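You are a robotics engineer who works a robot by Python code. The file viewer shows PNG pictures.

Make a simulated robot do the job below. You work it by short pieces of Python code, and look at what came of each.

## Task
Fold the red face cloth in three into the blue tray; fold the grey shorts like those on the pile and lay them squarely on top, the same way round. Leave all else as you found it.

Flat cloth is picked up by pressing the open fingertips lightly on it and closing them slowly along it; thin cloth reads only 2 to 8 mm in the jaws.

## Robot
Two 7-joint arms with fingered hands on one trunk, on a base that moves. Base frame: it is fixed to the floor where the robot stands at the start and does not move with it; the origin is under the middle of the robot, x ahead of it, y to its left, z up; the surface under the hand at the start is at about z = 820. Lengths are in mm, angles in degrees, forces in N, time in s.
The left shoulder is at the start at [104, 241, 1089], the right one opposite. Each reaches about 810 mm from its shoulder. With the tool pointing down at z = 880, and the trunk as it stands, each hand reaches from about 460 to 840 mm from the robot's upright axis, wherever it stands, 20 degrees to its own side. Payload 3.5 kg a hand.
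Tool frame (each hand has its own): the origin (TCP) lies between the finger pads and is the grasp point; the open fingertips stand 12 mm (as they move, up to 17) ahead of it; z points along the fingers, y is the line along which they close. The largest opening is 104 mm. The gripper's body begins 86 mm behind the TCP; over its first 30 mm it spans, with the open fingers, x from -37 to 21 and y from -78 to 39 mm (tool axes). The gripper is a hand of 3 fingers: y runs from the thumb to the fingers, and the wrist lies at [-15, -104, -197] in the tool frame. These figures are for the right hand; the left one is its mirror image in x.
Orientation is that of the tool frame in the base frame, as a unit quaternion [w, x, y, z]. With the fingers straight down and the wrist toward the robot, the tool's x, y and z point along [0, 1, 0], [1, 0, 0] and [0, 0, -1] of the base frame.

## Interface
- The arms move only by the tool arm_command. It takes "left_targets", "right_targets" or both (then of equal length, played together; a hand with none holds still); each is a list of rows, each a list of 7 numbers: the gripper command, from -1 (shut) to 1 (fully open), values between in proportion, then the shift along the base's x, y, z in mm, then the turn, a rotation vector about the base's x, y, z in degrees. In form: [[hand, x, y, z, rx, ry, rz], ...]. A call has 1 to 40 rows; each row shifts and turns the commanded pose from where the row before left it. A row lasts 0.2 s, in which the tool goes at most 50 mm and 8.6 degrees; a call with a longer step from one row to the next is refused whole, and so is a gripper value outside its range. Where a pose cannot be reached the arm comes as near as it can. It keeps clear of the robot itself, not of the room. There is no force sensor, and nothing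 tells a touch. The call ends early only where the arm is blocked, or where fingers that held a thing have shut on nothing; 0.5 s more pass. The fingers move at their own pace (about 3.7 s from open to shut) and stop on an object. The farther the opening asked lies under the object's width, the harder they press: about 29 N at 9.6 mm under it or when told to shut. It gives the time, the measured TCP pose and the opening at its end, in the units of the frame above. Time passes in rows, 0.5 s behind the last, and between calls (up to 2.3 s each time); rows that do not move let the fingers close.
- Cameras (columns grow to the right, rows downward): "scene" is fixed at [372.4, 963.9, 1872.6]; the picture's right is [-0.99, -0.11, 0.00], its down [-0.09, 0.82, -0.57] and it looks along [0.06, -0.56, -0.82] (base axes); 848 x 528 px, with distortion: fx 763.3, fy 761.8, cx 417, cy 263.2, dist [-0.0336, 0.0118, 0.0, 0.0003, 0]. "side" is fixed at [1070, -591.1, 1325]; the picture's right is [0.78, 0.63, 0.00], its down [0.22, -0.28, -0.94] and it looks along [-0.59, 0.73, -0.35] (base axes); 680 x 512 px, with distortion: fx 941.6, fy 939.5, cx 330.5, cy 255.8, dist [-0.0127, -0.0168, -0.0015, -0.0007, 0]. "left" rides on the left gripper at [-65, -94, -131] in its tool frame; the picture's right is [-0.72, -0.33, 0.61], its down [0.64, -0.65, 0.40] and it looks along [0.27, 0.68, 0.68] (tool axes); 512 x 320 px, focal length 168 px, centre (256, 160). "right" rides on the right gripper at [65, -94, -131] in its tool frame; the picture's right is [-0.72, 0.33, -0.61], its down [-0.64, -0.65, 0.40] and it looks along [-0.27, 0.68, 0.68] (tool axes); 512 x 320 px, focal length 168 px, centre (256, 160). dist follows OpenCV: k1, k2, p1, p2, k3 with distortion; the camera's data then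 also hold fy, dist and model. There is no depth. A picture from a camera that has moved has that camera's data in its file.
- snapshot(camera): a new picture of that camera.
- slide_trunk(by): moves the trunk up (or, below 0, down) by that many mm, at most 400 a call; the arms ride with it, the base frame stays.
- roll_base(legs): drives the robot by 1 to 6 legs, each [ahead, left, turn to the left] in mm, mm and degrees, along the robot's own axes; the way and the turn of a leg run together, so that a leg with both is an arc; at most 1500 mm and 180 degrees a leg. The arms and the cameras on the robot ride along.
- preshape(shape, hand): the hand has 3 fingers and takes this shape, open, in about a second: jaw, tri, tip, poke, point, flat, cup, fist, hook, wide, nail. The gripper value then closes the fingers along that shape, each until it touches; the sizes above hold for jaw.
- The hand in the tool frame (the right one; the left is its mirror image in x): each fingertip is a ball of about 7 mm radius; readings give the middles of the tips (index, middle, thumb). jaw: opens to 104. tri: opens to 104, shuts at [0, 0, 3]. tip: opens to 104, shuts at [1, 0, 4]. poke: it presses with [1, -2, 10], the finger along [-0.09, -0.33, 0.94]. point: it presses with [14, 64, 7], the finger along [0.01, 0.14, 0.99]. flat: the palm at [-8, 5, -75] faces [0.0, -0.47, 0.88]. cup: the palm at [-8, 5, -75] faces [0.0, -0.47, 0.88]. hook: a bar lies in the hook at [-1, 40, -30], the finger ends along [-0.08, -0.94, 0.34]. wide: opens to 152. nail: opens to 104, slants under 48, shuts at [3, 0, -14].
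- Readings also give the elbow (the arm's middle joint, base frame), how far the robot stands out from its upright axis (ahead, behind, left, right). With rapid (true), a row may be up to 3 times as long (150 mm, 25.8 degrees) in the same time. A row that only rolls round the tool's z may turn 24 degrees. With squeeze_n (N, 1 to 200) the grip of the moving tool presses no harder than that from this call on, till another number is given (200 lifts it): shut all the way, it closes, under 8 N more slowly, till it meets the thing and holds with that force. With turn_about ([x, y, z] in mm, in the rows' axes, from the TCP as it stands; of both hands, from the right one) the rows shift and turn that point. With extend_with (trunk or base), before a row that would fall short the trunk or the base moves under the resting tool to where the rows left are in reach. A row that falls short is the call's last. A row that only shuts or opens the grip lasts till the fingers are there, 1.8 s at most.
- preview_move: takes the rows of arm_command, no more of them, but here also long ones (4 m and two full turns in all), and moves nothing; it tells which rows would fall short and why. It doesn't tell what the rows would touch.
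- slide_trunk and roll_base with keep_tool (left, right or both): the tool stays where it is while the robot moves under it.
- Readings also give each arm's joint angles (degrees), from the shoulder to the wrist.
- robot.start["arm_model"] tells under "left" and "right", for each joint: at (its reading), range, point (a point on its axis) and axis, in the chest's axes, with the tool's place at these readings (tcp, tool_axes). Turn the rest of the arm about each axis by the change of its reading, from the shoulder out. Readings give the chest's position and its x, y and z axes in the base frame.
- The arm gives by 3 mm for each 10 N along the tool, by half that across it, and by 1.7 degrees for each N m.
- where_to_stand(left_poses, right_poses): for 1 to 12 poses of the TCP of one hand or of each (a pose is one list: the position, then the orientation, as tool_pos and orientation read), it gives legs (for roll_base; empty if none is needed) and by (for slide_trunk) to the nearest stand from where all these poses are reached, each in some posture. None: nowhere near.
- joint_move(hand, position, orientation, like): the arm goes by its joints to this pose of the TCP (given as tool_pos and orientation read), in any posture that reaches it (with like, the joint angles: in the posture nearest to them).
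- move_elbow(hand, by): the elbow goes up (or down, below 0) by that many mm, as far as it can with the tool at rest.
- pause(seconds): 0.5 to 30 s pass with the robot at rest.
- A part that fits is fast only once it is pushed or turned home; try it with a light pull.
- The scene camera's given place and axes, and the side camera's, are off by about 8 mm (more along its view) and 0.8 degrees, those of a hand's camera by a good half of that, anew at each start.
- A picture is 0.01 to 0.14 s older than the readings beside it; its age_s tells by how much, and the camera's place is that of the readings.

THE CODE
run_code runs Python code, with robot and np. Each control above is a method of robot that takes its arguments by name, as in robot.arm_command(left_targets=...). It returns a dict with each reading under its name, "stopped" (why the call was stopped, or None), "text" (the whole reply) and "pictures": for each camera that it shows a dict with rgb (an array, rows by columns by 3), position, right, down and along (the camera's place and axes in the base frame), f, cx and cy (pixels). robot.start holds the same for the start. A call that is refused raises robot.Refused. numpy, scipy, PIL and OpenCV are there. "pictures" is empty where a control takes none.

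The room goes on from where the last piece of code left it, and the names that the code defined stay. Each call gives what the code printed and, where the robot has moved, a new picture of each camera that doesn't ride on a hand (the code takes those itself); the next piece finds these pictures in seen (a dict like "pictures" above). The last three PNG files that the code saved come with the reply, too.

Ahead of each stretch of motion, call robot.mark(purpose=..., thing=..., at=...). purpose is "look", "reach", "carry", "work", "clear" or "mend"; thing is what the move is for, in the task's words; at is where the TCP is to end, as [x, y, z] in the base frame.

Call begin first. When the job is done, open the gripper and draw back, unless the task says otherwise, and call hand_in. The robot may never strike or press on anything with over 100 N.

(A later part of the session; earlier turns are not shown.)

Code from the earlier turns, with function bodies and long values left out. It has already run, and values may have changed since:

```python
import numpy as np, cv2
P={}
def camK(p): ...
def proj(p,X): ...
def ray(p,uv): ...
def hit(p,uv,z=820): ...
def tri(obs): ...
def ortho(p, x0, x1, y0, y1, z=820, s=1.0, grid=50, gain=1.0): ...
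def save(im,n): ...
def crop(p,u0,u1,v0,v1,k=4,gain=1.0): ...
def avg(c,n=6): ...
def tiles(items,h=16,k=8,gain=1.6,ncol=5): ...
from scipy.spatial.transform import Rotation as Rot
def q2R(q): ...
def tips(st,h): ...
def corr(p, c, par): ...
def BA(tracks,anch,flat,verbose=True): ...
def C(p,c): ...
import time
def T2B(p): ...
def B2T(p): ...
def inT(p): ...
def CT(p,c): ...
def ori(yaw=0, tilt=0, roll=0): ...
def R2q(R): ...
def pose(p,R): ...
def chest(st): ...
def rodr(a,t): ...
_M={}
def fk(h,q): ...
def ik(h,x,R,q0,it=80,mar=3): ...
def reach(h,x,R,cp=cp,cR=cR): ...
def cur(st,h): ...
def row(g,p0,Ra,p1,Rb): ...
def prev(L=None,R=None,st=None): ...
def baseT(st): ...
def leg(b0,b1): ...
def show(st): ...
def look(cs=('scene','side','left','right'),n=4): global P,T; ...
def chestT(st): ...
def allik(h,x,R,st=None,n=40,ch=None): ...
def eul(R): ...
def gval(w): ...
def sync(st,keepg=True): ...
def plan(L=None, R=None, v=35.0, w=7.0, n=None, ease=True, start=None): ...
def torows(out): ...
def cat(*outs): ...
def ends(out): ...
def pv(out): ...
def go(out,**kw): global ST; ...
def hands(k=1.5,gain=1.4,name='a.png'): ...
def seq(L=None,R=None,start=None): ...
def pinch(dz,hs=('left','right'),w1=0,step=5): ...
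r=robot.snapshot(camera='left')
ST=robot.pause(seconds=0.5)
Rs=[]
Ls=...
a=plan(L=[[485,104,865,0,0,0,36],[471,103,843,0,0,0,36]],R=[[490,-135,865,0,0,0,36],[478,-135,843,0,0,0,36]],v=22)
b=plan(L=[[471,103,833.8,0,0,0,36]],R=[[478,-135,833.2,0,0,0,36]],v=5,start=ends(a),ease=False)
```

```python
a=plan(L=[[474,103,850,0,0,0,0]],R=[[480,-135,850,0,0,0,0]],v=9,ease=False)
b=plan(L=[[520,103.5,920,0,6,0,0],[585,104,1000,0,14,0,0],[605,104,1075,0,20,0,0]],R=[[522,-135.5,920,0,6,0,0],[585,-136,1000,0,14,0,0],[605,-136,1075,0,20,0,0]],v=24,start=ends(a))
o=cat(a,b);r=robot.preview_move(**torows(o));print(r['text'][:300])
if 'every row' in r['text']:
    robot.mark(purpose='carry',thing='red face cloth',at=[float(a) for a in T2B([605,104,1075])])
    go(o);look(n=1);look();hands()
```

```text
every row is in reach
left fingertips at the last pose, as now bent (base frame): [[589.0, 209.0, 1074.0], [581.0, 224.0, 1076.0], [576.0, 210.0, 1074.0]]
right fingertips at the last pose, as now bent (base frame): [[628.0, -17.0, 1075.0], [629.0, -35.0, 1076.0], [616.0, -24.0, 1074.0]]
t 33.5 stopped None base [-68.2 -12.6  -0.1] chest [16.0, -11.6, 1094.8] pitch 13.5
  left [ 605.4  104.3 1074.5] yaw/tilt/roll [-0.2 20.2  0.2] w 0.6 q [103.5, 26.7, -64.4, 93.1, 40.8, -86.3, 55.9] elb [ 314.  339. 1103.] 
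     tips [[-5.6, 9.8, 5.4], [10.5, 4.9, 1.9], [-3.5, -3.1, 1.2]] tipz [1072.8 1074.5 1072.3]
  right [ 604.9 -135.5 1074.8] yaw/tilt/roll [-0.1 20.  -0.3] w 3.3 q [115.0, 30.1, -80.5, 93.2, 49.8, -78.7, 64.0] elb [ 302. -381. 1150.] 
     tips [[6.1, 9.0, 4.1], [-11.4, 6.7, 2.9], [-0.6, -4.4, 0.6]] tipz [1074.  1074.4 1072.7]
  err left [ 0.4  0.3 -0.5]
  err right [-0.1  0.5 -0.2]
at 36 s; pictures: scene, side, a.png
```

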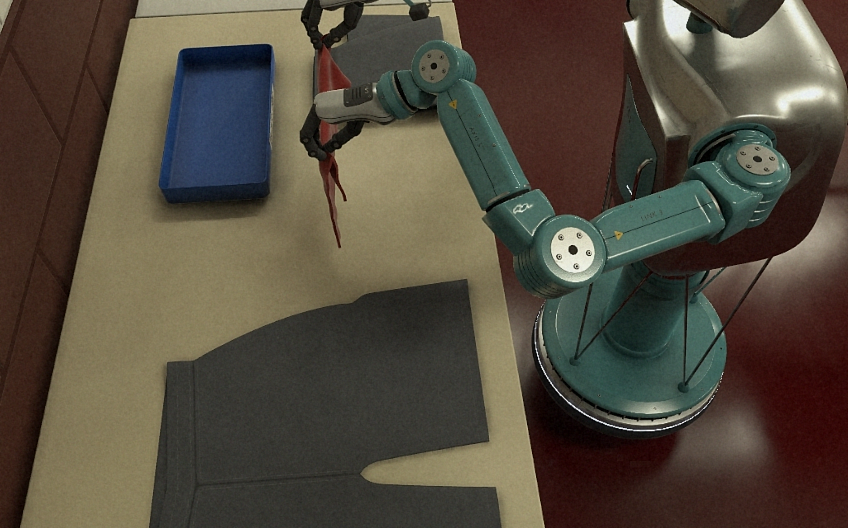

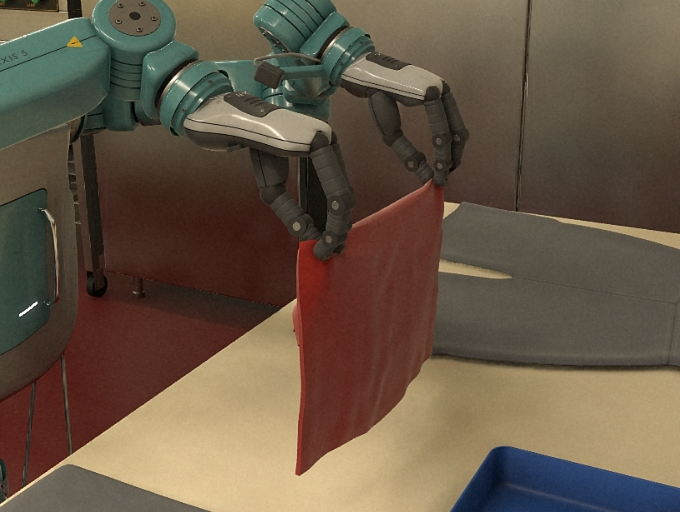

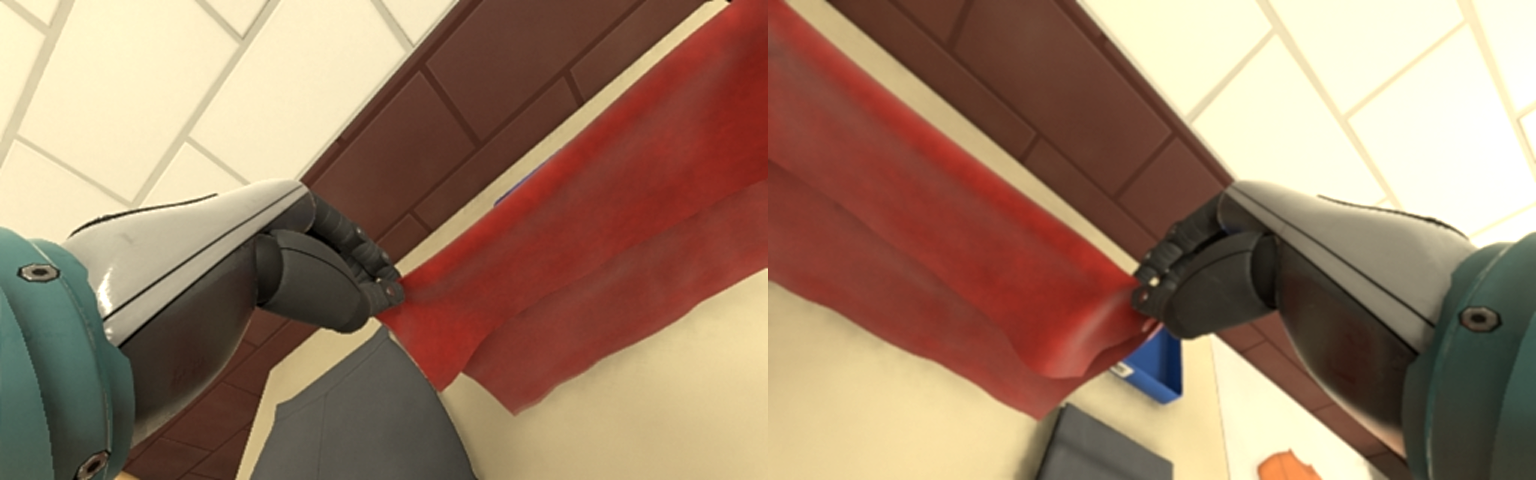

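```python
print('long L',tri([(T['scene'],(339,247)),(T['side'],(431,356)),(T['left'],(514/1.5,415/1.5))]))
print('long R',tri([(T['side'],(299,474)),(T['right'],((1038-768)/1.5,420/1.5))]))
print('flap L',tri([(T['scene'],(345,201)),(T['left'],(441/1.5,391/1.5))]))
def orthoV(p,u,v0,v1,z0,z1,s=1.5,gain=1.5):
    # vertical plane u=const, left = +v
    zs=np.arange(z1,z0,-1/s);ys=np.arange(v1,v0,-1/s);Z,Y=np.meshgrid(zs,ys,indexing='ij')
    uv=proj(p,np.stack([np.full_like(Z,u),Y,Z],-1)).astype(np.float32)
    im=np.clip(cv2.remap(p['rgb'],uv[...,0],uv[...,1],cv2.INTER_CUBIC)*float(gain),0,255).astype(np.uint8);ov=im.copy()
    for z in range(int(np.ceil(z0/50)*50),z1,50): r=int((z1-z)*s);cv2.line(ov,(0,r),(ov.shape[1],r),(255,255,255),1);cv2.putText(im,str(z),(2,r-2),0,0.38,(0,255,255),1);cv2.putText(ov,str(z),(2,r-2),0,0.38,(0,255,255),1)
    for y in range(int(np.ceil(v0/50)*50),v1,50): c=int((v1-y)*s);cv2.line(ov,(c,0),(c,ov.shape[0]),(255,255,255),1);cv2.putText(im,str(y),(c,12),0,0.38,(255,255,0),1);cv2.putText(ov,str(y),(c,12),0,0.38,(255,255,0),1)
    return cv2.addWeighted(ov,0.25,im,0.75,0)
save(np.hstack([orthoV(T[c],u,-200,170,830,1120,s=1.35) for c,u in(('side',607),('left',600),('right',600))]),'a.png')
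```

```text
long L (array([602.04357225, 125.34855153, 862.33044373]), [1.5, 1.5, 1.4])
long R (array([ 599.64842483, -171.73752184,  878.15706408]), [2.0, 2.0])
flap L (array([582.80792006, 132.14598118, 989.01920648]), [0.5, 0.5])
at 36 s; pictures: a.png
```

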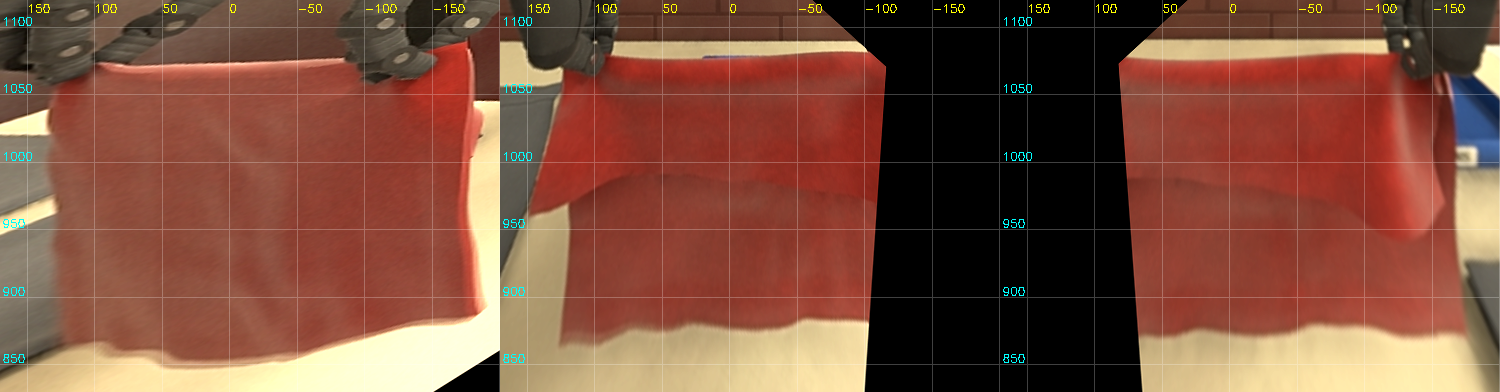

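```python
def hitv(p,uv,v):
    Cc,D=ray(p,uv);return Cc+D*((v-Cc[1])/D[:,1])[:,None]
print(np.round(hitv(T['side'],[(189,443),(183,445),(168,412),(185,405),(194,456)],-140)-[477.8,-134.3,834.6]))
robot.mark(purpose='carry',thing='red face cloth',at=[float(a) for a in T2B([785,-83,1100])])
go(plan(L=[[625,104,1100,0,22,0,0]],R=[[625,-136,1092,0,22,0,0]],v=14))
b0=baseT(ST)
ST=robot.roll_base(legs=[leg(b0,[85,-200,0])]);show(ST);sync(ST)
look(n=1);look();hands()
```

```text
[[-13.  -6.  19.]
 [-21.  -6.  15.]
 [-36.  -6.  47.]
 [-15.  -6.  60.]
 [ -8.  -6.   7.]]
t 37.4 stopped None base [-68.2 -12.6  -0.1] chest [16.2, -11.5, 1094.3] pitch 13.5
  left [ 625.9  104.5 1099.6] yaw/tilt/roll [-0.3 21.9  0. ] w 0.6 q [106.0, 24.3, -63.5, 86.6, 40.6, -83.8, 52.5] elb [ 317.  327. 1114.] 
     tips [[-5.6, 9.8, 5.4], [10.5, 4.9, 1.9], [-3.5, -3.1, 1.2]] tipz [1098.3 1099.7 1097.3]
  right [ 625.3 -135.7 1092.2] yaw/tilt/roll [-0.2 21.8 -0.4] w 3.3 q [116.8, 28.0, -81.3, 87.5, 49.9, -75.8, 61.5] elb [ 305. -371. 1158.] 
     tips [[6.1, 9.0, 4.1], [-11.4, 6.7, 2.9], [-0.6, -4.4, 0.6]] tipz [1091.7 1092.1 1090. ]
  err left [ 0.9  0.5 -0.4]
  err right [0.3 0.3 0.2]
t 39.6 stopped None base [  78.3 -197.8    0.3] chest [200.5, -166.5, 1094.2] pitch 13.6
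  left [ 778.8  -80.4 1099.3] yaw/tilt/roll [-0.1 22.   0.1] w 0.6 q [105.9, 24.3, -63.6, 86.7, 40.6, -83.8, 52.6] elb [ 470.  142. 1114.] 
     tips [[-5.6, 9.8, 5.4], [10.5, 4.9, 1.9], [-3.5, -3.1, 1.2]] tipz [1098.  1099.4 1097. ]
  right [ 778.6 -320.9 1091.8] yaw/tilt/roll [-0.2 21.8 -0.4] w 3.3 q [116.8, 28.1, -81.3, 87.6, 49.9, -75.8, 61.6] elb [ 458. -557. 1158.] 
     tips [[6.1, 9.0, 4.1], [-11.4, 6.7, 2.9], [-0.6, -4.4, 0.6]] tipz [1091.3 1091.7 1089.6]
at 42 s; pictures: scene, side, a.png
```

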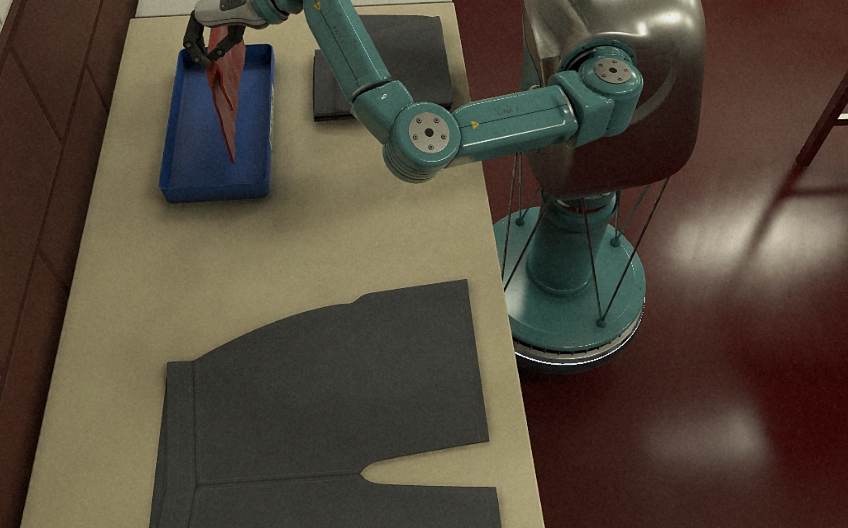

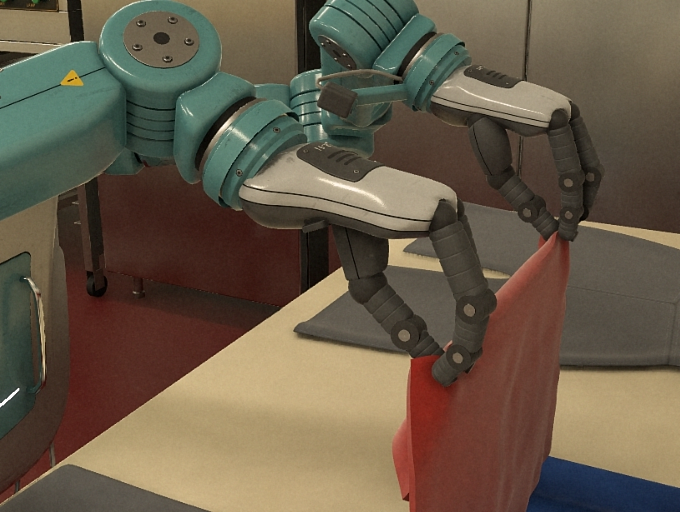

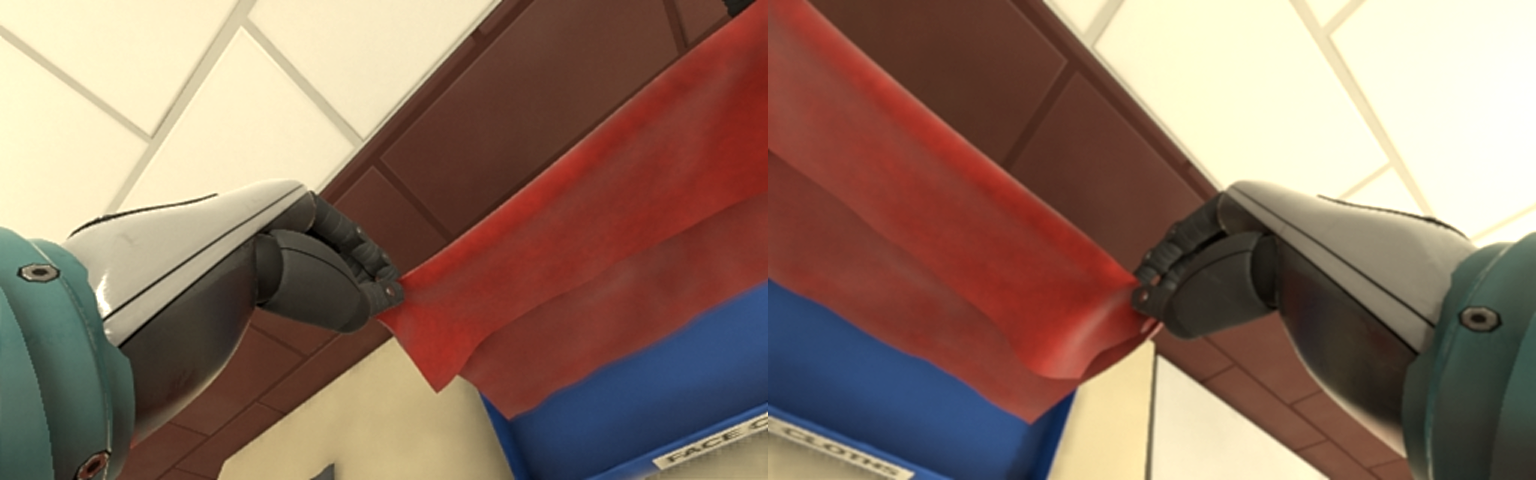

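```python
print('long L',tri([(T['scene'],(233,162)),(T['left'],(511/1.5,419/1.5))]))
W=[(773,1060,22,8),(773,1039,22,8),(790,1022,22,8),(835,982,23,8),(876,942,25,7),(885,926,25,5),(883,915,25,4)]
a=plan(L=[[u,-82,z,0,t,0,0] for u,z,t,d in W],R=[[u,-322.5,z-d,0,t,0,0] for u,z,t,d in W],v=14)
W2=[(860,907,23,3),(830,892,20,3),(800,869,17,2),(779,848,15,0)]
b=plan(L=[[u,-82,z,0,t,0,0] for u,z,t,d in W2],R=[[u,-322.5,z-d,0,t,0,0] for u,z,t,d in W2],v=12,start=ends(a))
r=robot.preview_move(**torows(cat(a,b)));print(r['text'][:400])
if 'every row' in r['text']:
    robot.mark(purpose='work',thing='red face cloth',at=[float(x) for x in T2B([883,-82,915])])
    go(a);look(n=1);look();hands()
    save(crop(P['scene'],150,290,30,215,k=5,gain=2.2),'b.png')
```

```text
long L (array([780.05673752, -54.58253804, 888.27975708]), [0.7, 0.7])
every row is in reach
left fingertips at the last pose, as now bent (base frame): [[793.0, 57.0, 846.0], [784.0, 72.0, 848.0], [779.0, 57.0, 847.0]]
right fingertips at the last pose, as now bent (base frame): [[833.0, -168.0, 847.0], [834.0, -186.0, 847.0], [821.0, -177.0, 846.0]]
t 46.3 stopped None base [  78.6 -198.3    0.3] chest [200.8, -166.8, 1094.0] pitch 13.6
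  left [883.7 -82.3 915.2] yaw/tilt/roll [-0.1 25.  -0. ] w 0.6 q [89.8, 15.4, -70.4, 59.7, 23.7, -52.3, 55.1] elb [ 478.   94. 1028.] 
     tips [[-5.6, 9.8, 5.4], [10.5, 4.9, 1.9], [-3.5, -3.1, 1.2]] tipz [914.4 915.5 912.8]
  right [ 882.8 -321.9  911.3] yaw/tilt/roll [ 0.2 25.   0.2] w 3.3 q [98.2, 18.1, -89.0, 60.8, 31.9, -47.5, 66.3] elb [ 481. -506. 1062.] 
     tips [[6.1, 9.0, 4.1], [-11.4, 6.7, 2.9], [-0.6, -4.4, 0.6]] tipz [911.4 911.5 908.9]
  err left [ 0.7 -0.3  0.2]
  err right [-0.2  0.6  0.3]
at 46 s; pictures: scene, side, a.png, b.png
```

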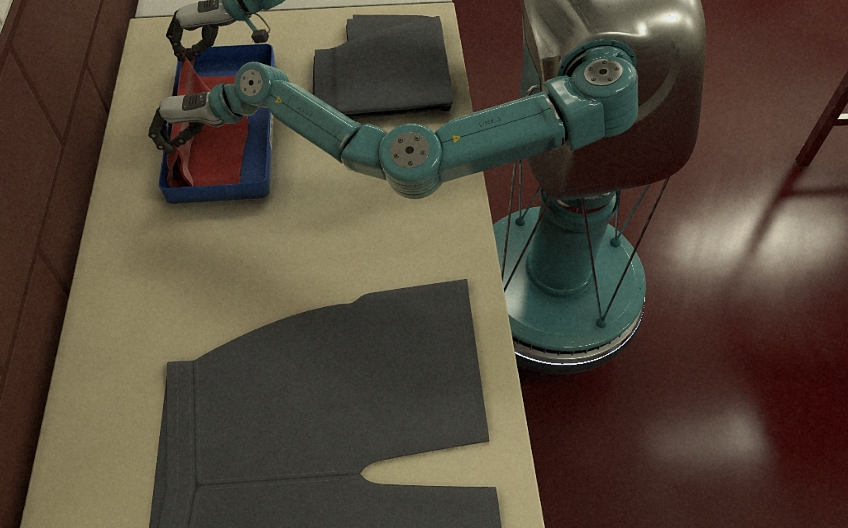

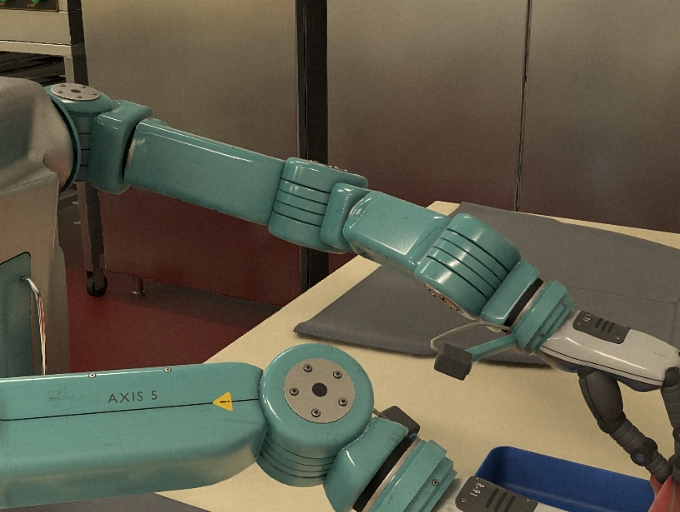

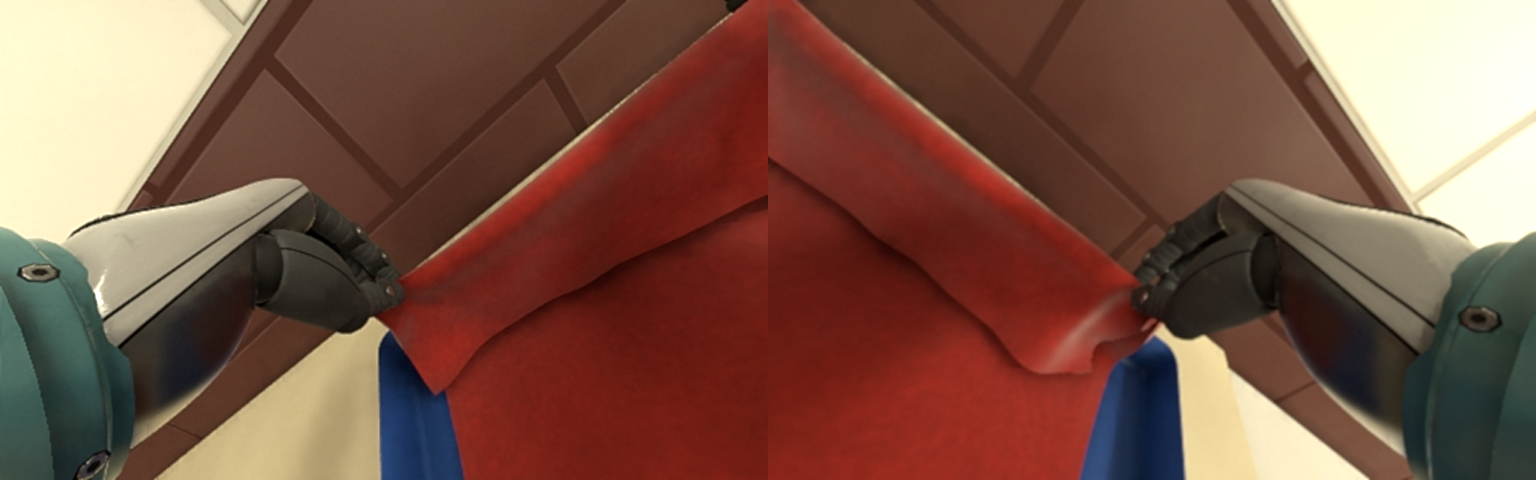

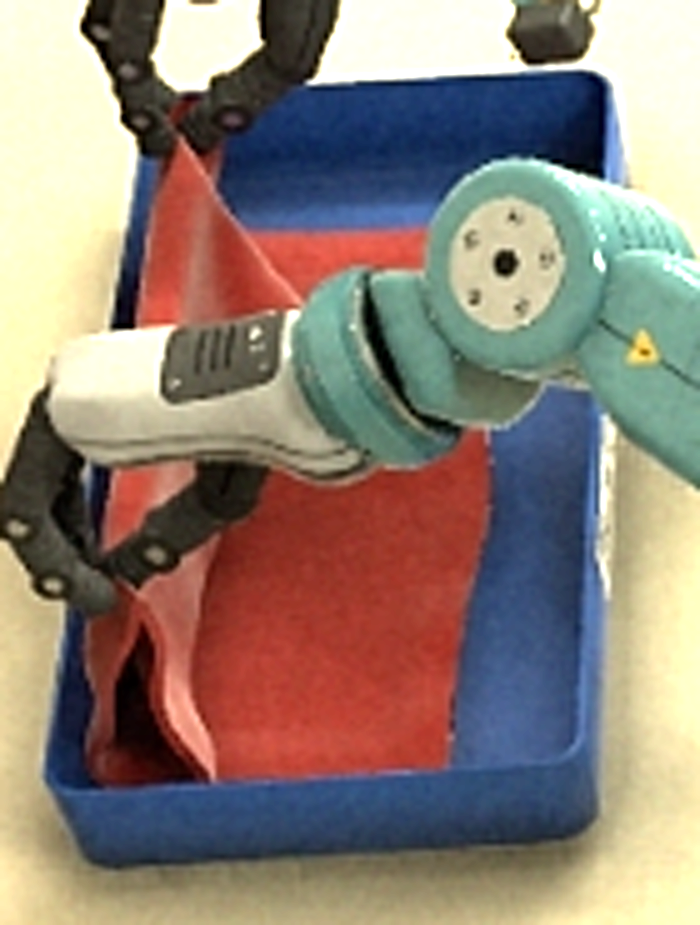

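```python
save(np.vstack([np.hstack([ortho(T['left'],720,930,-400,-20,z=831,s=2,gain=1.8),ortho(T['right'],720,930,-400,-20,z=831,s=2,gain=1.8)]),np.hstack([ortho(T['scene'],720,930,-400,-20,z=828,s=2,gain=2.2),cv2.resize(crop(P['right'],150,290,180,257,k=5,gain=2),(760,420))])]),'a.png')
```

```text
at 46 s; pictures: a.png
```

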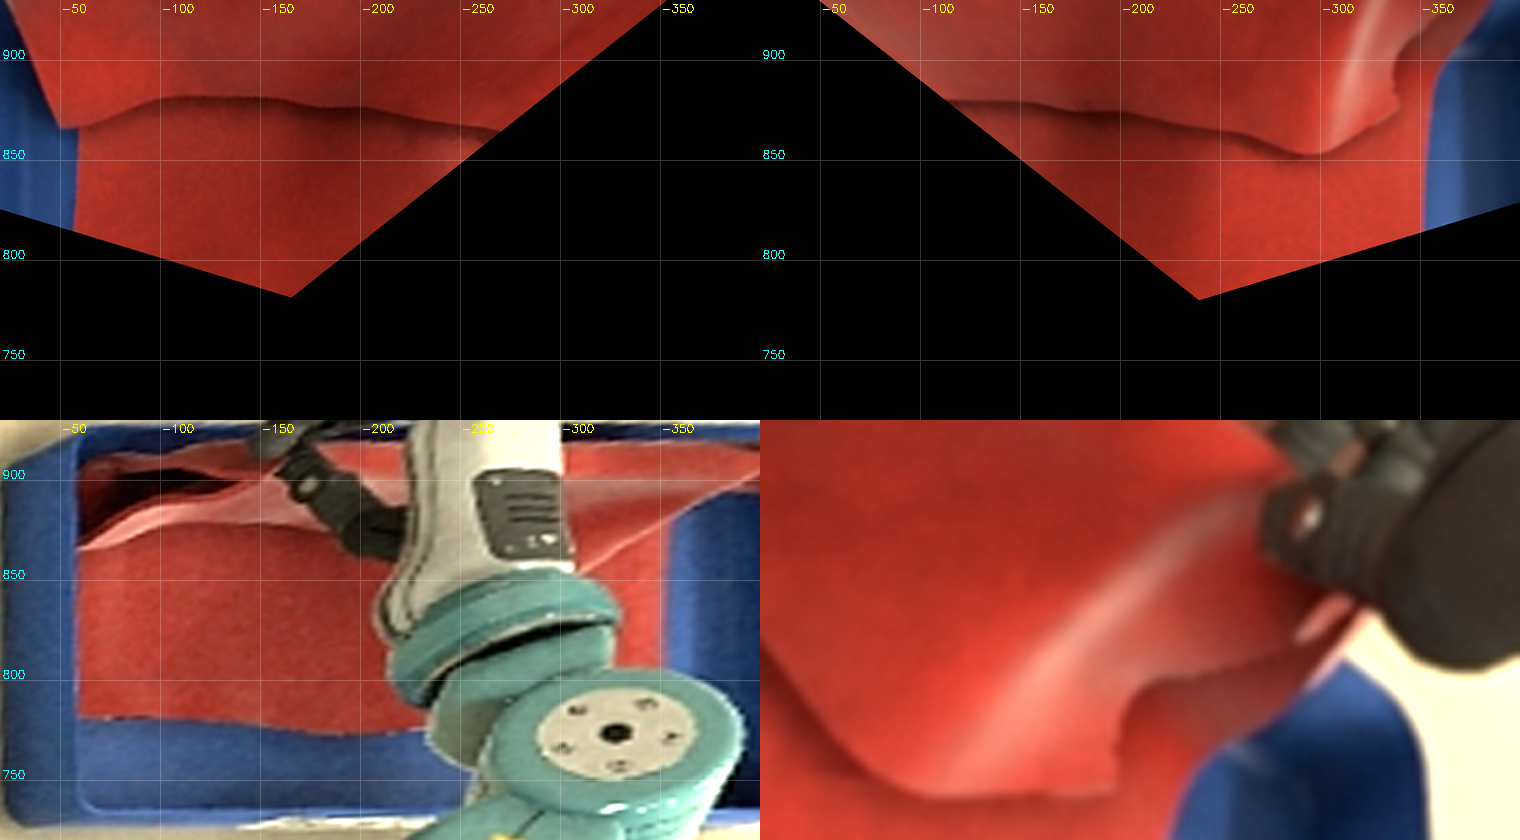

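```python
W2=[(860,911,23,1),(832,896,20,1),(802,872,17,1),(780,849,15,0)]
b=plan(L=[[u,-82,z,0,t,0,0] for u,z,t,d in W2],R=[[u-(883-u)*0.03,-322.5,z-d,0,t,0,0] for u,z,t,d in W2],v=12)
robot.mark(purpose='work',thing='red face cloth',at=[float(x) for x in T2B([780,-82,849])])
go(b);look(n=1);look();hands()
save(crop(P['scene'],150,290,30,215,k=5,gain=2.2),'b.png')
save(np.hstack([ortho(T['left'],720,930,-400,-20,z=838,s=2,gain=1.8),ortho(T['right'],720,930,-400,-20,z=838,s=2,gain=1.8)]),'c.png')
```

```text
t 49.7 stopped None base [  78.6 -198.3    0.3] chest [200.2, -166.8, 1095.1] pitch 13.5
  left [780.2 -82.2 849.9] yaw/tilt/roll [-0.1 15.1  0. ] w 0.6 q [82.0, 26.3, -72.9, 86.7, 25.3, -68.0, 63.2] elb [452. 150. 995.] 
     tips [[-5.6, 9.8, 5.4], [10.5, 4.9, 1.9], [-3.5, -3.1, 1.2]] tipz [847.2 849.3 847.9]
  right [ 776.8 -322.4  849.6] yaw/tilt/roll [ 0.3 15.2  0. ] w 3.3 q [93.7, 29.3, -90.4, 88.4, 31.7, -62.6, 74.6] elb [ 460. -562. 1043.] 
     tips [[6.1, 9.0, 4.1], [-11.4, 6.7, 2.9], [-0.6, -4.4, 0.6]] tipz [848.  848.5 847.9]
  err left [ 0.2 -0.2  0.9]
  err right [-0.1  0.1  0.6]
at 50 s; pictures: scene, side, a.png, b.png, c.png
```

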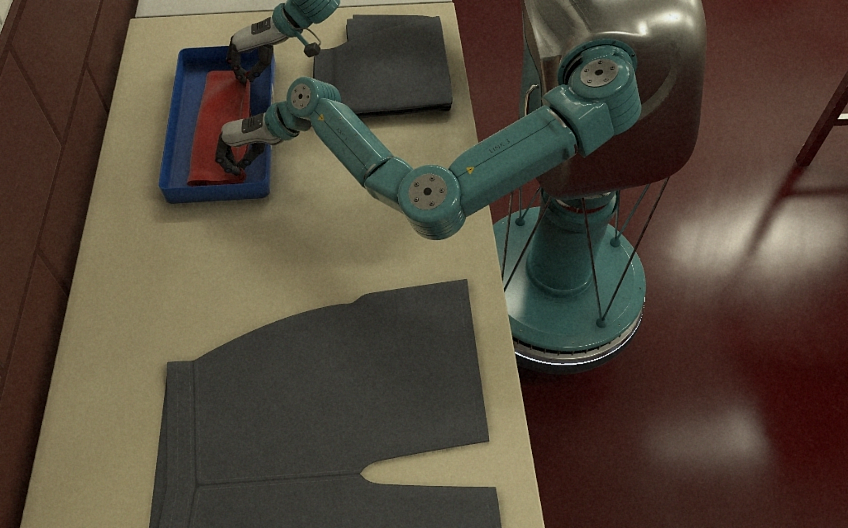

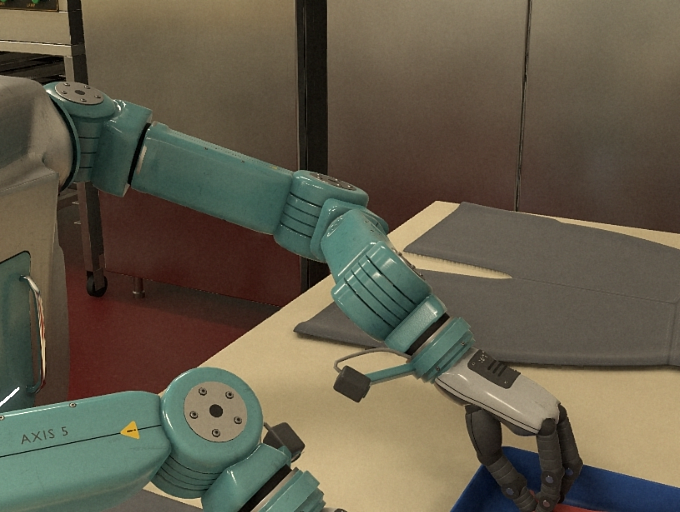

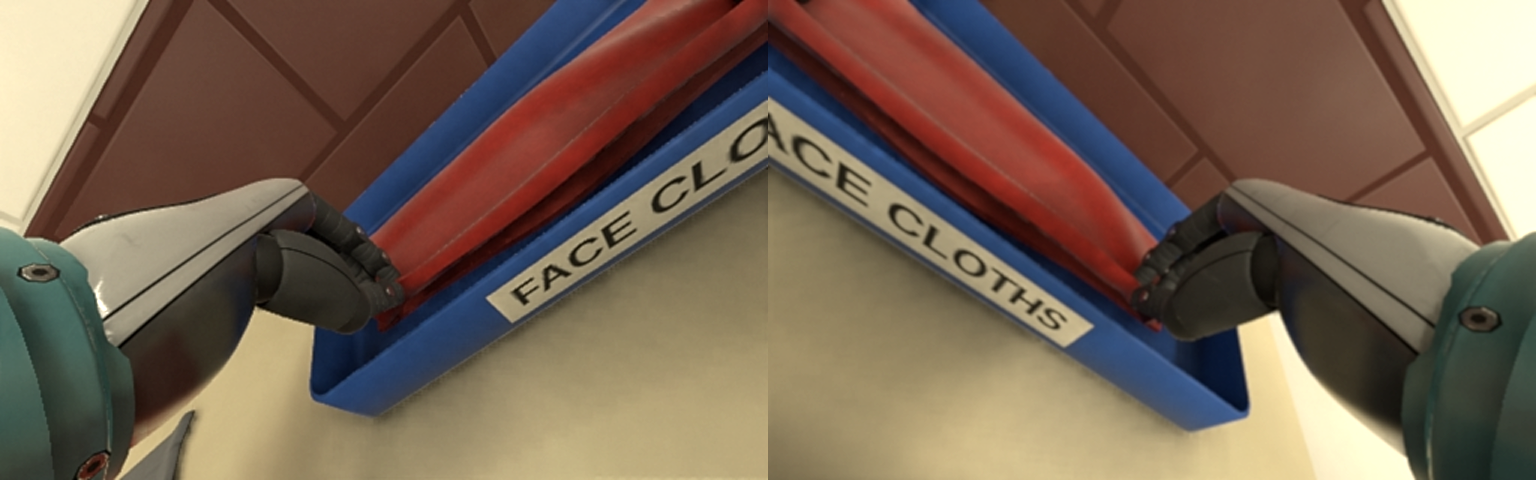

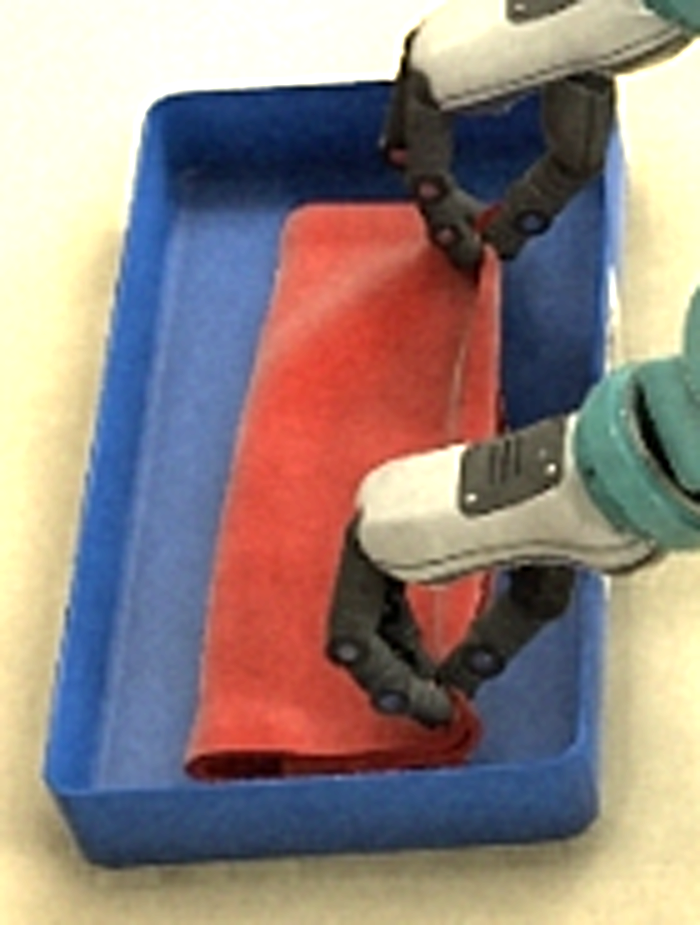

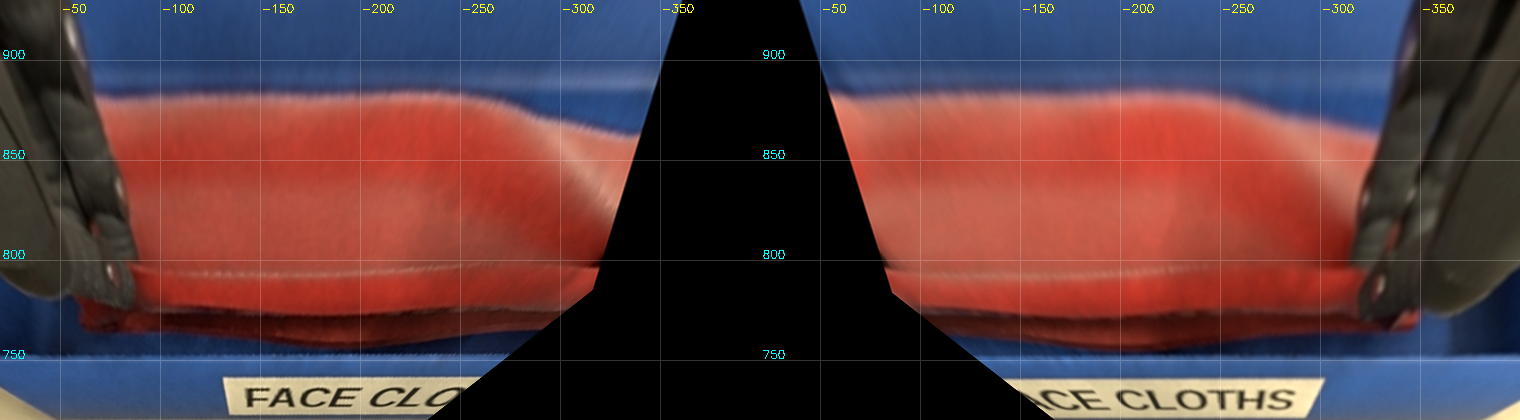

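```python
robot.mark(purpose='clear',thing='red face cloth',at=[float(x) for x in T2B([720,-82,960])])
Ls=[[780+0.8*i,-82,849-0.6*min(i,3),0,15-0.8*i,0,26] for i in range(1,6)]
Rs=[[777+1.0*i,-322.5,849-0.6*min(i,3),0,15-0.8*i,0,26] for i in range(1,6)]
a=seq(L=Ls,R=Rs)
b=plan(L=[[785,-82,860,0,10,0,26],[783,-82,895,0,8,0,30],[720,-70,960,0,5,0,36]],R=[[783,-322.5,860,0,10,0,26],[781,-322.5,895,0,8,0,30],[720,-322,960,0,5,0,36]],v=20,start=ends(a))
go(cat(a,b));look(n=1);look();hands()
save(crop(P['scene'],150,290,30,215,k=5,gain=2.2),'b.png')
save(np.vstack([np.hstack([ortho(T['left'],720,930,-400,-20,z=838,s=2,gain=1.8),ortho(T['right'],720,930,-400,-20,z=838,s=2,gain=1.8)]),np.hstack([ortho(T['scene'],720,930,-400,-20,z=836,s=2,gain=2.2),ortho(T['side'],720,930,-400,-20,z=836,s=2,gain=1.5)])]),'c.png')
```

```text
t 52.8 stopped None base [  78.6 -198.3    0.3] chest [200.7, -166.8, 1094.3] pitch 13.5
  left [720.2 -70.3 960.3] yaw/tilt/roll [-0.1  5.3  0.3] w 36.6 q [93.6, 29.9, -65.6, 97.3, 46.2, -89.0, 57.5] elb [ 458.  169. 1054.] 
     tips [[-5.8, 25.1, 3.0], [11.0, 25.1, 4.5], [0.1, -24.6, 2.9]] tipz [959.6 958.2 955.1]
  right [ 719.7 -321.9  960.7] yaw/tilt/roll [0.3 5.2 0.2] w 34.8 q [106.7, 32.2, -83.5, 97.1, 55.4, -79.6, 66.2] elb [ 457. -577. 1108.] 
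     tips [[6.3, 24.5, 4.5], [-10.7, 26.0, 3.9], [0.0, -25.4, 3.1]] tipz [958.5 959.2 955.3]
  err left [ 0.2 -0.3  0.3]
  err right [-0.3  0.1  0.7]
at 53 s; pictures: scene, side, a.png, b.png, c.png
```

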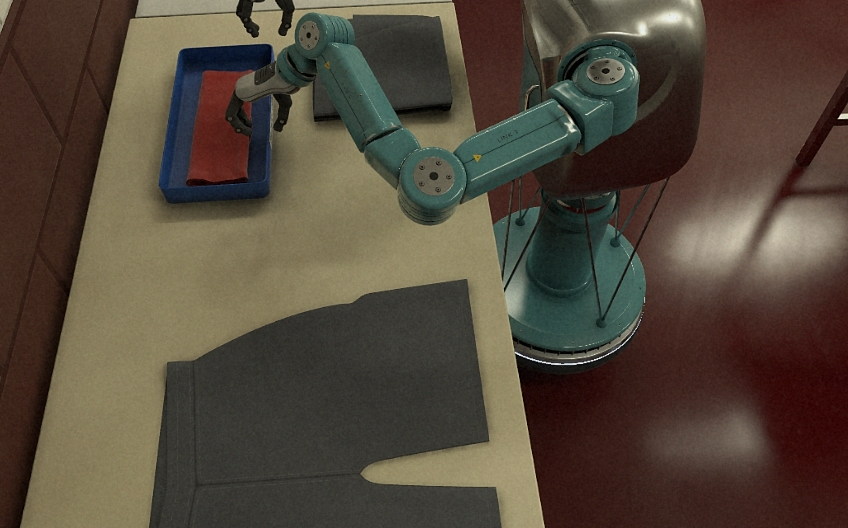

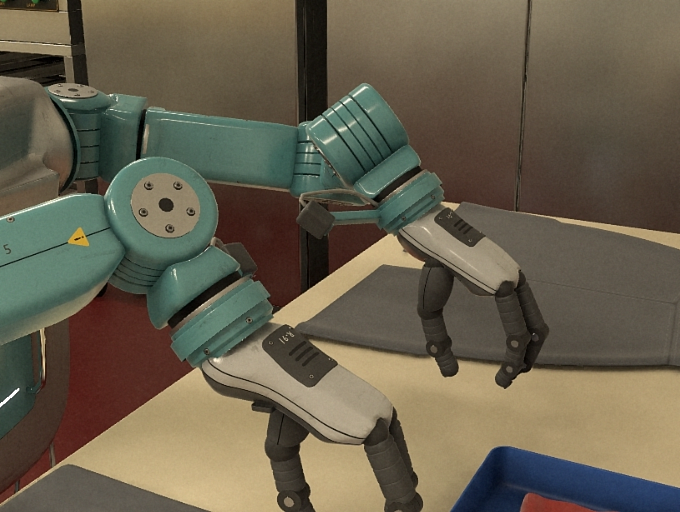

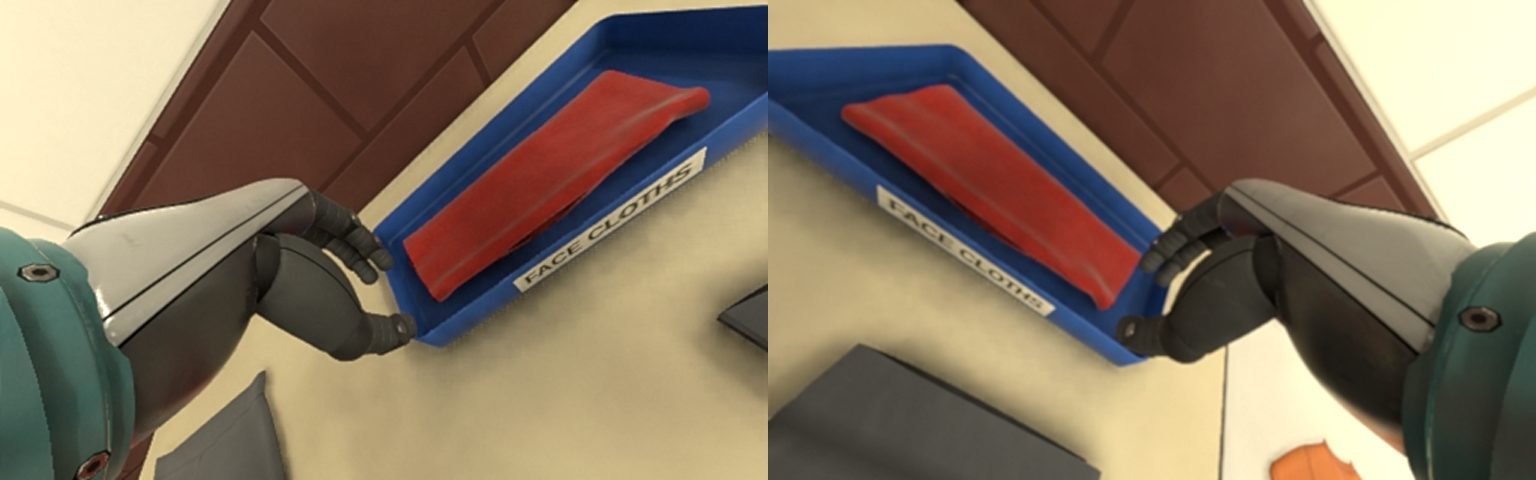

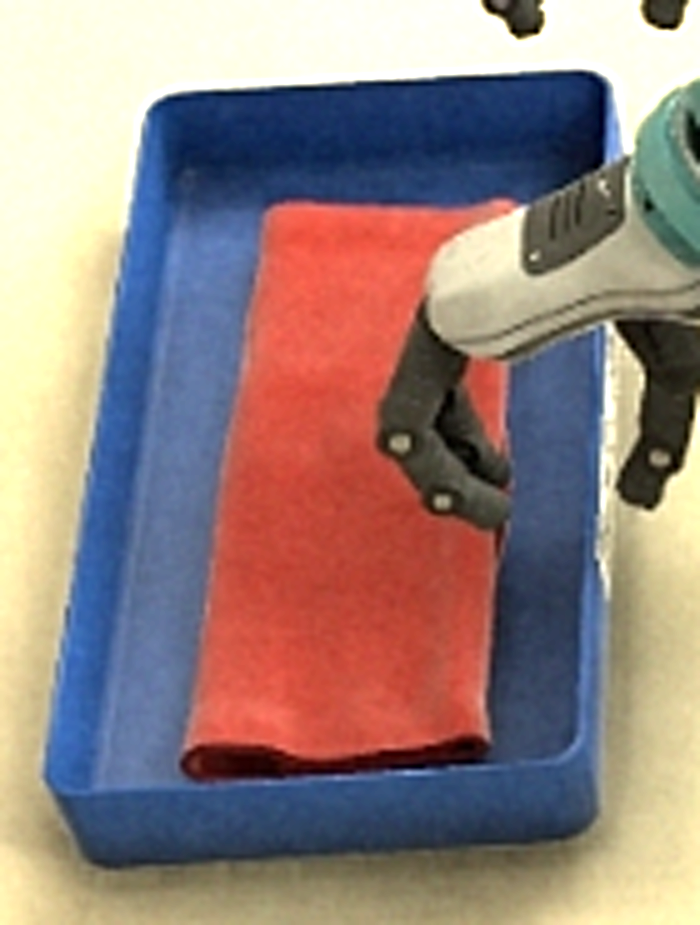

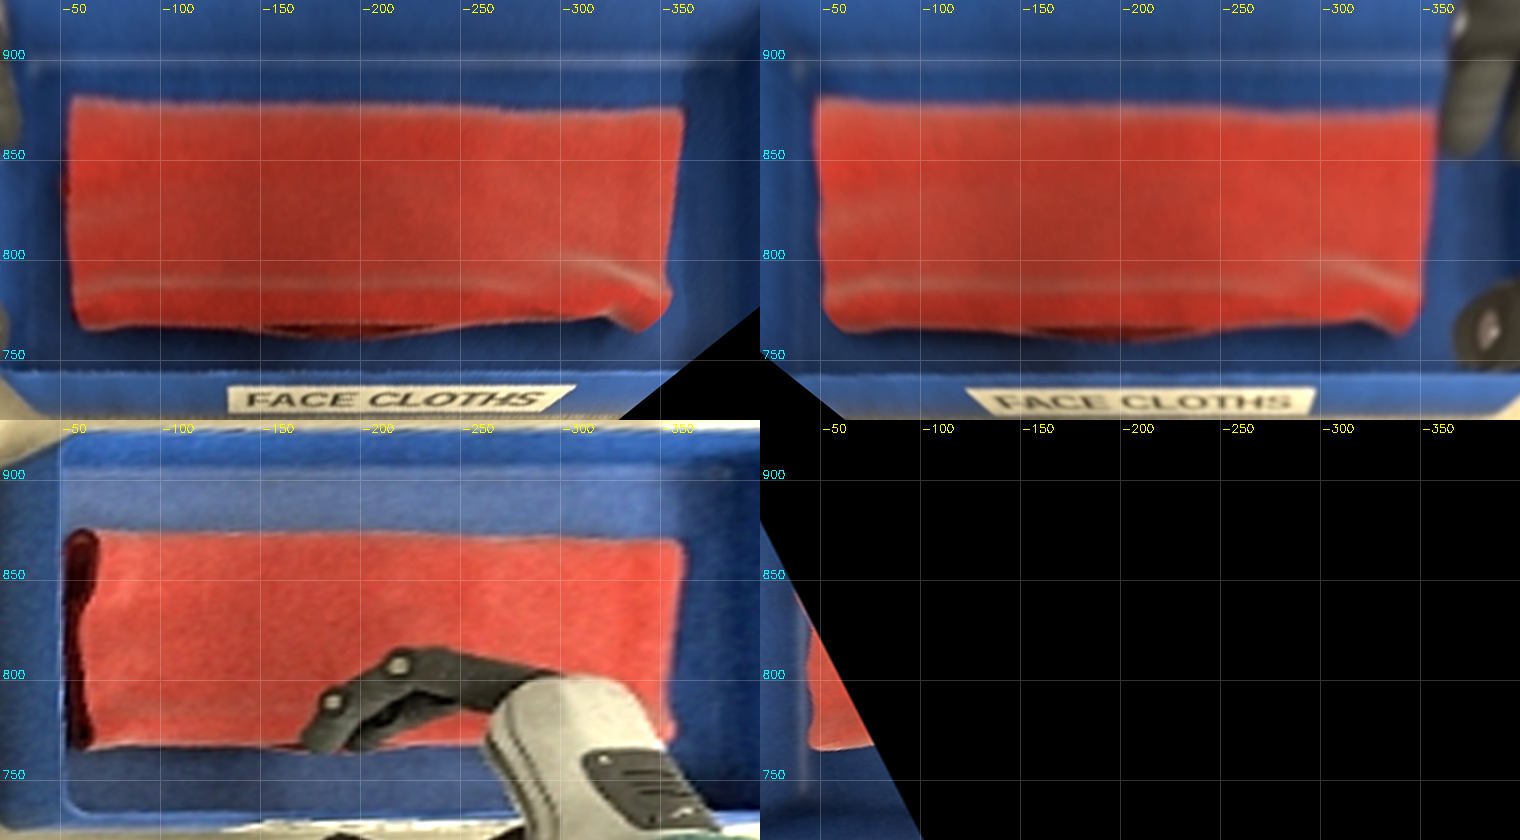

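```python
def Rz(a): return Rot.from_euler('z',a,degrees=True).as_matrix()
def Rx(a): return Rot.from_euler('x',a,degrees=True).as_matrix()
cp0,cR0=chestT(ST);b=baseT(ST);cRl=Rz(-b[2])@cR0;cpl=Rz(-b[2])@(cp0-[b[0],b[1],0]);print(cpl)
def chAt(b): return np.array([b[0],b[1],0])+Rz(b[2])@cpl, Rz(b[2])@cRl
good=[[85,30,-70,100,40,-85,65],[60,30,-50,90,60,-80,20],[100,50,-90,120,70,-80,120],[70,20,-60,50,10,-60,-20],[50,60,-70,130,20,-90,150]]
def marg(h,x,R,b):
    cp,cR=chAt(b);rg=_M[h][5];xx=cR.T@(np.array(x,float)-cp);RR=cR.T@R
    w=xx+RR@np.array([15 if h=='left' else -15,-104,-197]);d=np.linalg.norm(w-[20,240.5*(1 if h=='left' else -1),0])
    if d>600 or d<235: return None
    for s0 in good:
        q,e,pts=ik(h,xx,RR,s0,it=40,mar=6)
        if e<1: return q,d,cp+cR@pts[3]
    return None
print('Rx(40) z:',(Rx(40)@ori())[:,2])
import itertools
t0=time.time()
for name,hh,hw,phis,yh,yw in (('R hem90, L waist45','right','left',(0,-15,-30),90,45),('R hem90, L waist0','right','left',(0,-15,-30),90,0),('L hem90, R waist45','left','right',(20,40),90,45),('L hem0, R waist45','left','right',(20,40),0,45)):
    for phi in phis:
        S=[vb for vb in range(300,1101,50) if marg(hh,[422,800,836],ori(yh),(70,vb,phi)) and marg(hw,[850,675,836],ori(yw),(70,vb,phi))]
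        E=[vb for vb in range(-200,701,50) if marg(hh,[422,195,850],Rx(35)@ori(yh),(70,vb,phi)) and marg(hw,[850,312,850],Rx(35)@ori(yw),(70,vb,phi))]
        print(name,phi,'start',S,'end',E)
print(time.time()-t0)
```

```text
[  88.57795231   -2.48924969 1094.3       ]
Rx(40) z: [ 0.          0.64278761 -0.76604444]
R hem90, L waist45 0 start [] end []
R hem90, L waist45 -15 start [650] end [-50, 0, 50, 100, 150]
R hem90, L waist45 -30 start [750] end [50, 100, 150, 200, 250, 300]
R hem90, L waist0 0 start [550] end [-150, -100, -50, 0, 50]
R hem90, L waist0 -15 start [650, 700, 750] end [-50, 0, 50, 100, 150, 200, 250]
R hem90, L waist0 -30 start [750, 800, 850] end [50, 100, 150, 200, 250, 300, 350, 400]
L hem90, R waist45 20 start [] end []
L hem90, R waist45 40 start [400, 450, 500, 550] end []
L hem0, R waist45 20 start [700, 750, 800] end []
L hem0, R waist45 40 start [400, 450, 500, 550, 600, 650, 700, 750] end [-50, 0]
4.461474180221558
at 53 s; pictures: none, as the robot has not moved
```

```python
def stage(th,yw,tilt,k=0.96):
    c,s=np.cos(np.radians(th)),np.sin(np.radians(th))
    return ([422,494+303*c,836+303*s*k],Rx(tilt)@ori(90)),([849,494+178*c,836+178*s*k],Rx(tilt)@ori(yw))
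t0=time.time()
for ub,phi in ((75,-25),(75,-35),(65,-45)):
  for yw in (45,30):
    print('u',ub,'phi',phi,'waist yaw',yw)
    for th,tilt in ((0,0),(45,5),(90,15),(135,25),(177,35)):
        H,Wp=stage(th,yw,tilt)
        a=[vb for vb in range(0,1101,25) if marg('right',*H,(ub,vb,phi))];b=[vb for vb in range(0,1101,25) if marg('left',*Wp,(ub,vb,phi))]
        both=[x for x in a if x in b]
        print('  th',th,'hem',(min(a),max(a),len(a)) if a else None,'waist',(min(b),max(b)) if b else None,'both',both)
print(time.time()-t0)
```

```text
u 75 phi -25 waist yaw 45
  th 0 hem (700, 1100, 17) waist (150, 750) both [700, 725, 750]
  th 45 hem (600, 1100, 21) waist (75, 675) both [600, 625, 650, 675]
  th 90 hem (350, 925, 24) waist (0, 500) both [350, 375, 400, 425, 450, 475, 500]
  th 135 hem (125, 750, 26) waist (0, 375) both [125, 150, 175, 200, 225, 250, 275, 300, 325, 350, 375]
  th 177 hem (0, 650, 27) waist (0, 275) both [0, 25, 50, 75, 100, 125, 150, 175, 200, 225, 250, 275]
u 75 phi -25 waist yaw 30
  th 0 hem (700, 1100, 17) waist (150, 775) both [700, 725, 750, 775]
  th 45 hem (600, 1100, 21) waist (75, 725) both [600, 625, 650, 675, 700, 725]
  th 90 hem (350, 925, 24) waist (0, 550) both [350, 375, 400, 425, 450, 475, 500, 525, 550]
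  th 135 hem (125, 750, 26) waist (0, 400) both [125, 150, 175, 200, 225, 250, 275, 300, 325, 350, 375, 400]
  th 177 hem (0, 650, 27) waist (0, 300) both [0, 25, 50, 75, 100, 125, 150, 175, 200, 225, 250, 275, 300]
u 75 phi -35 waist yaw 45
  th 0 hem (775, 1100, 14) waist (150, 825) both [775, 800, 825]
  th 45 hem (675, 1100, 18) waist (75, 750) both [675, 700, 725, 750]
  th 90 hem (425, 900, 20) waist (0, 575) both [425, 450, 475, 500, 525, 550, 575]
  th 135 hem (175, 725, 23) waist (0, 425) both [175, 200, 225, 250, 275, 300, 325, 350, 375, 400, 425]
  th 177 hem (75, 625, 23) waist (0, 350) both [75, 100, 125, 150, 175, 200, 225, 250, 275, 300, 325, 350]
u 75 phi -35 waist yaw 30
  th 0 hem (775, 1100, 14) waist (150, 850) both [775, 800, 825, 850]
  th 45 hem (675, 1100, 18) waist (75, 775) both [675, 700, 725, 750, 775]
  th 90 hem (425, 900, 20) waist (0, 625) both [425, 450, 475, 500, 525, 550, 575, 600, 625]
  th 135 hem (175, 725, 23) waist (0, 475) both [175, 200, 225, 250, 275, 300, 325, 350, 375, 400, 425, 450, 475]
  th 177 hem (75, 625, 23) waist (0, 375) both [75, 100, 125, 150, 175, 200, 225, 250, 275, 300, 325, 350, 375]
u 65 phi -45 waist yaw 45
  th 0 hem (850, 1100, 11) waist (175, 875) both [850, 875]
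  th 45 hem (750, 1100, 15) waist (100, 800) both [750, 775, 800]
  th 90 hem (525, 850, 14) waist (0, 625) both [525, 550, 575, 600, 625]
  th 135 hem (275, 650, 16) waist (0, 500) both [275, 300, 325, 350, 375, 400, 425, 450, 475, 500]
  th 177 hem (150, 550, 17) waist (0, 400) both [150, 175, 200, 225, 250, 275, 300, 325, 350, 375, 400]
u 65 phi -45 waist yaw 30
  th 0 hem (850, 1100, 11) waist (175, 900) both [850, 875, 900]
  th 45 hem (750, 1100, 15) waist (100, 850) both [750, 775, 800, 825, 850]
  th 90 hem (525, 850, 14) waist (0, 675) both [525, 550, 575, 600, 625, 650, 675]
  th 135 hem (275, 650, 16) waist (0, 525) both [275, 300, 325, 350, 375, 400, 425, 450, 475, 500, 525]
  th 177 hem (150, 550, 17) waist (0, 425) both [150, 175, 200, 225, 250, 275, 300, 325, 350, 375, 400, 425]
13.35629391670227
at 53 s; pictures: none, as the robot has not moved
```

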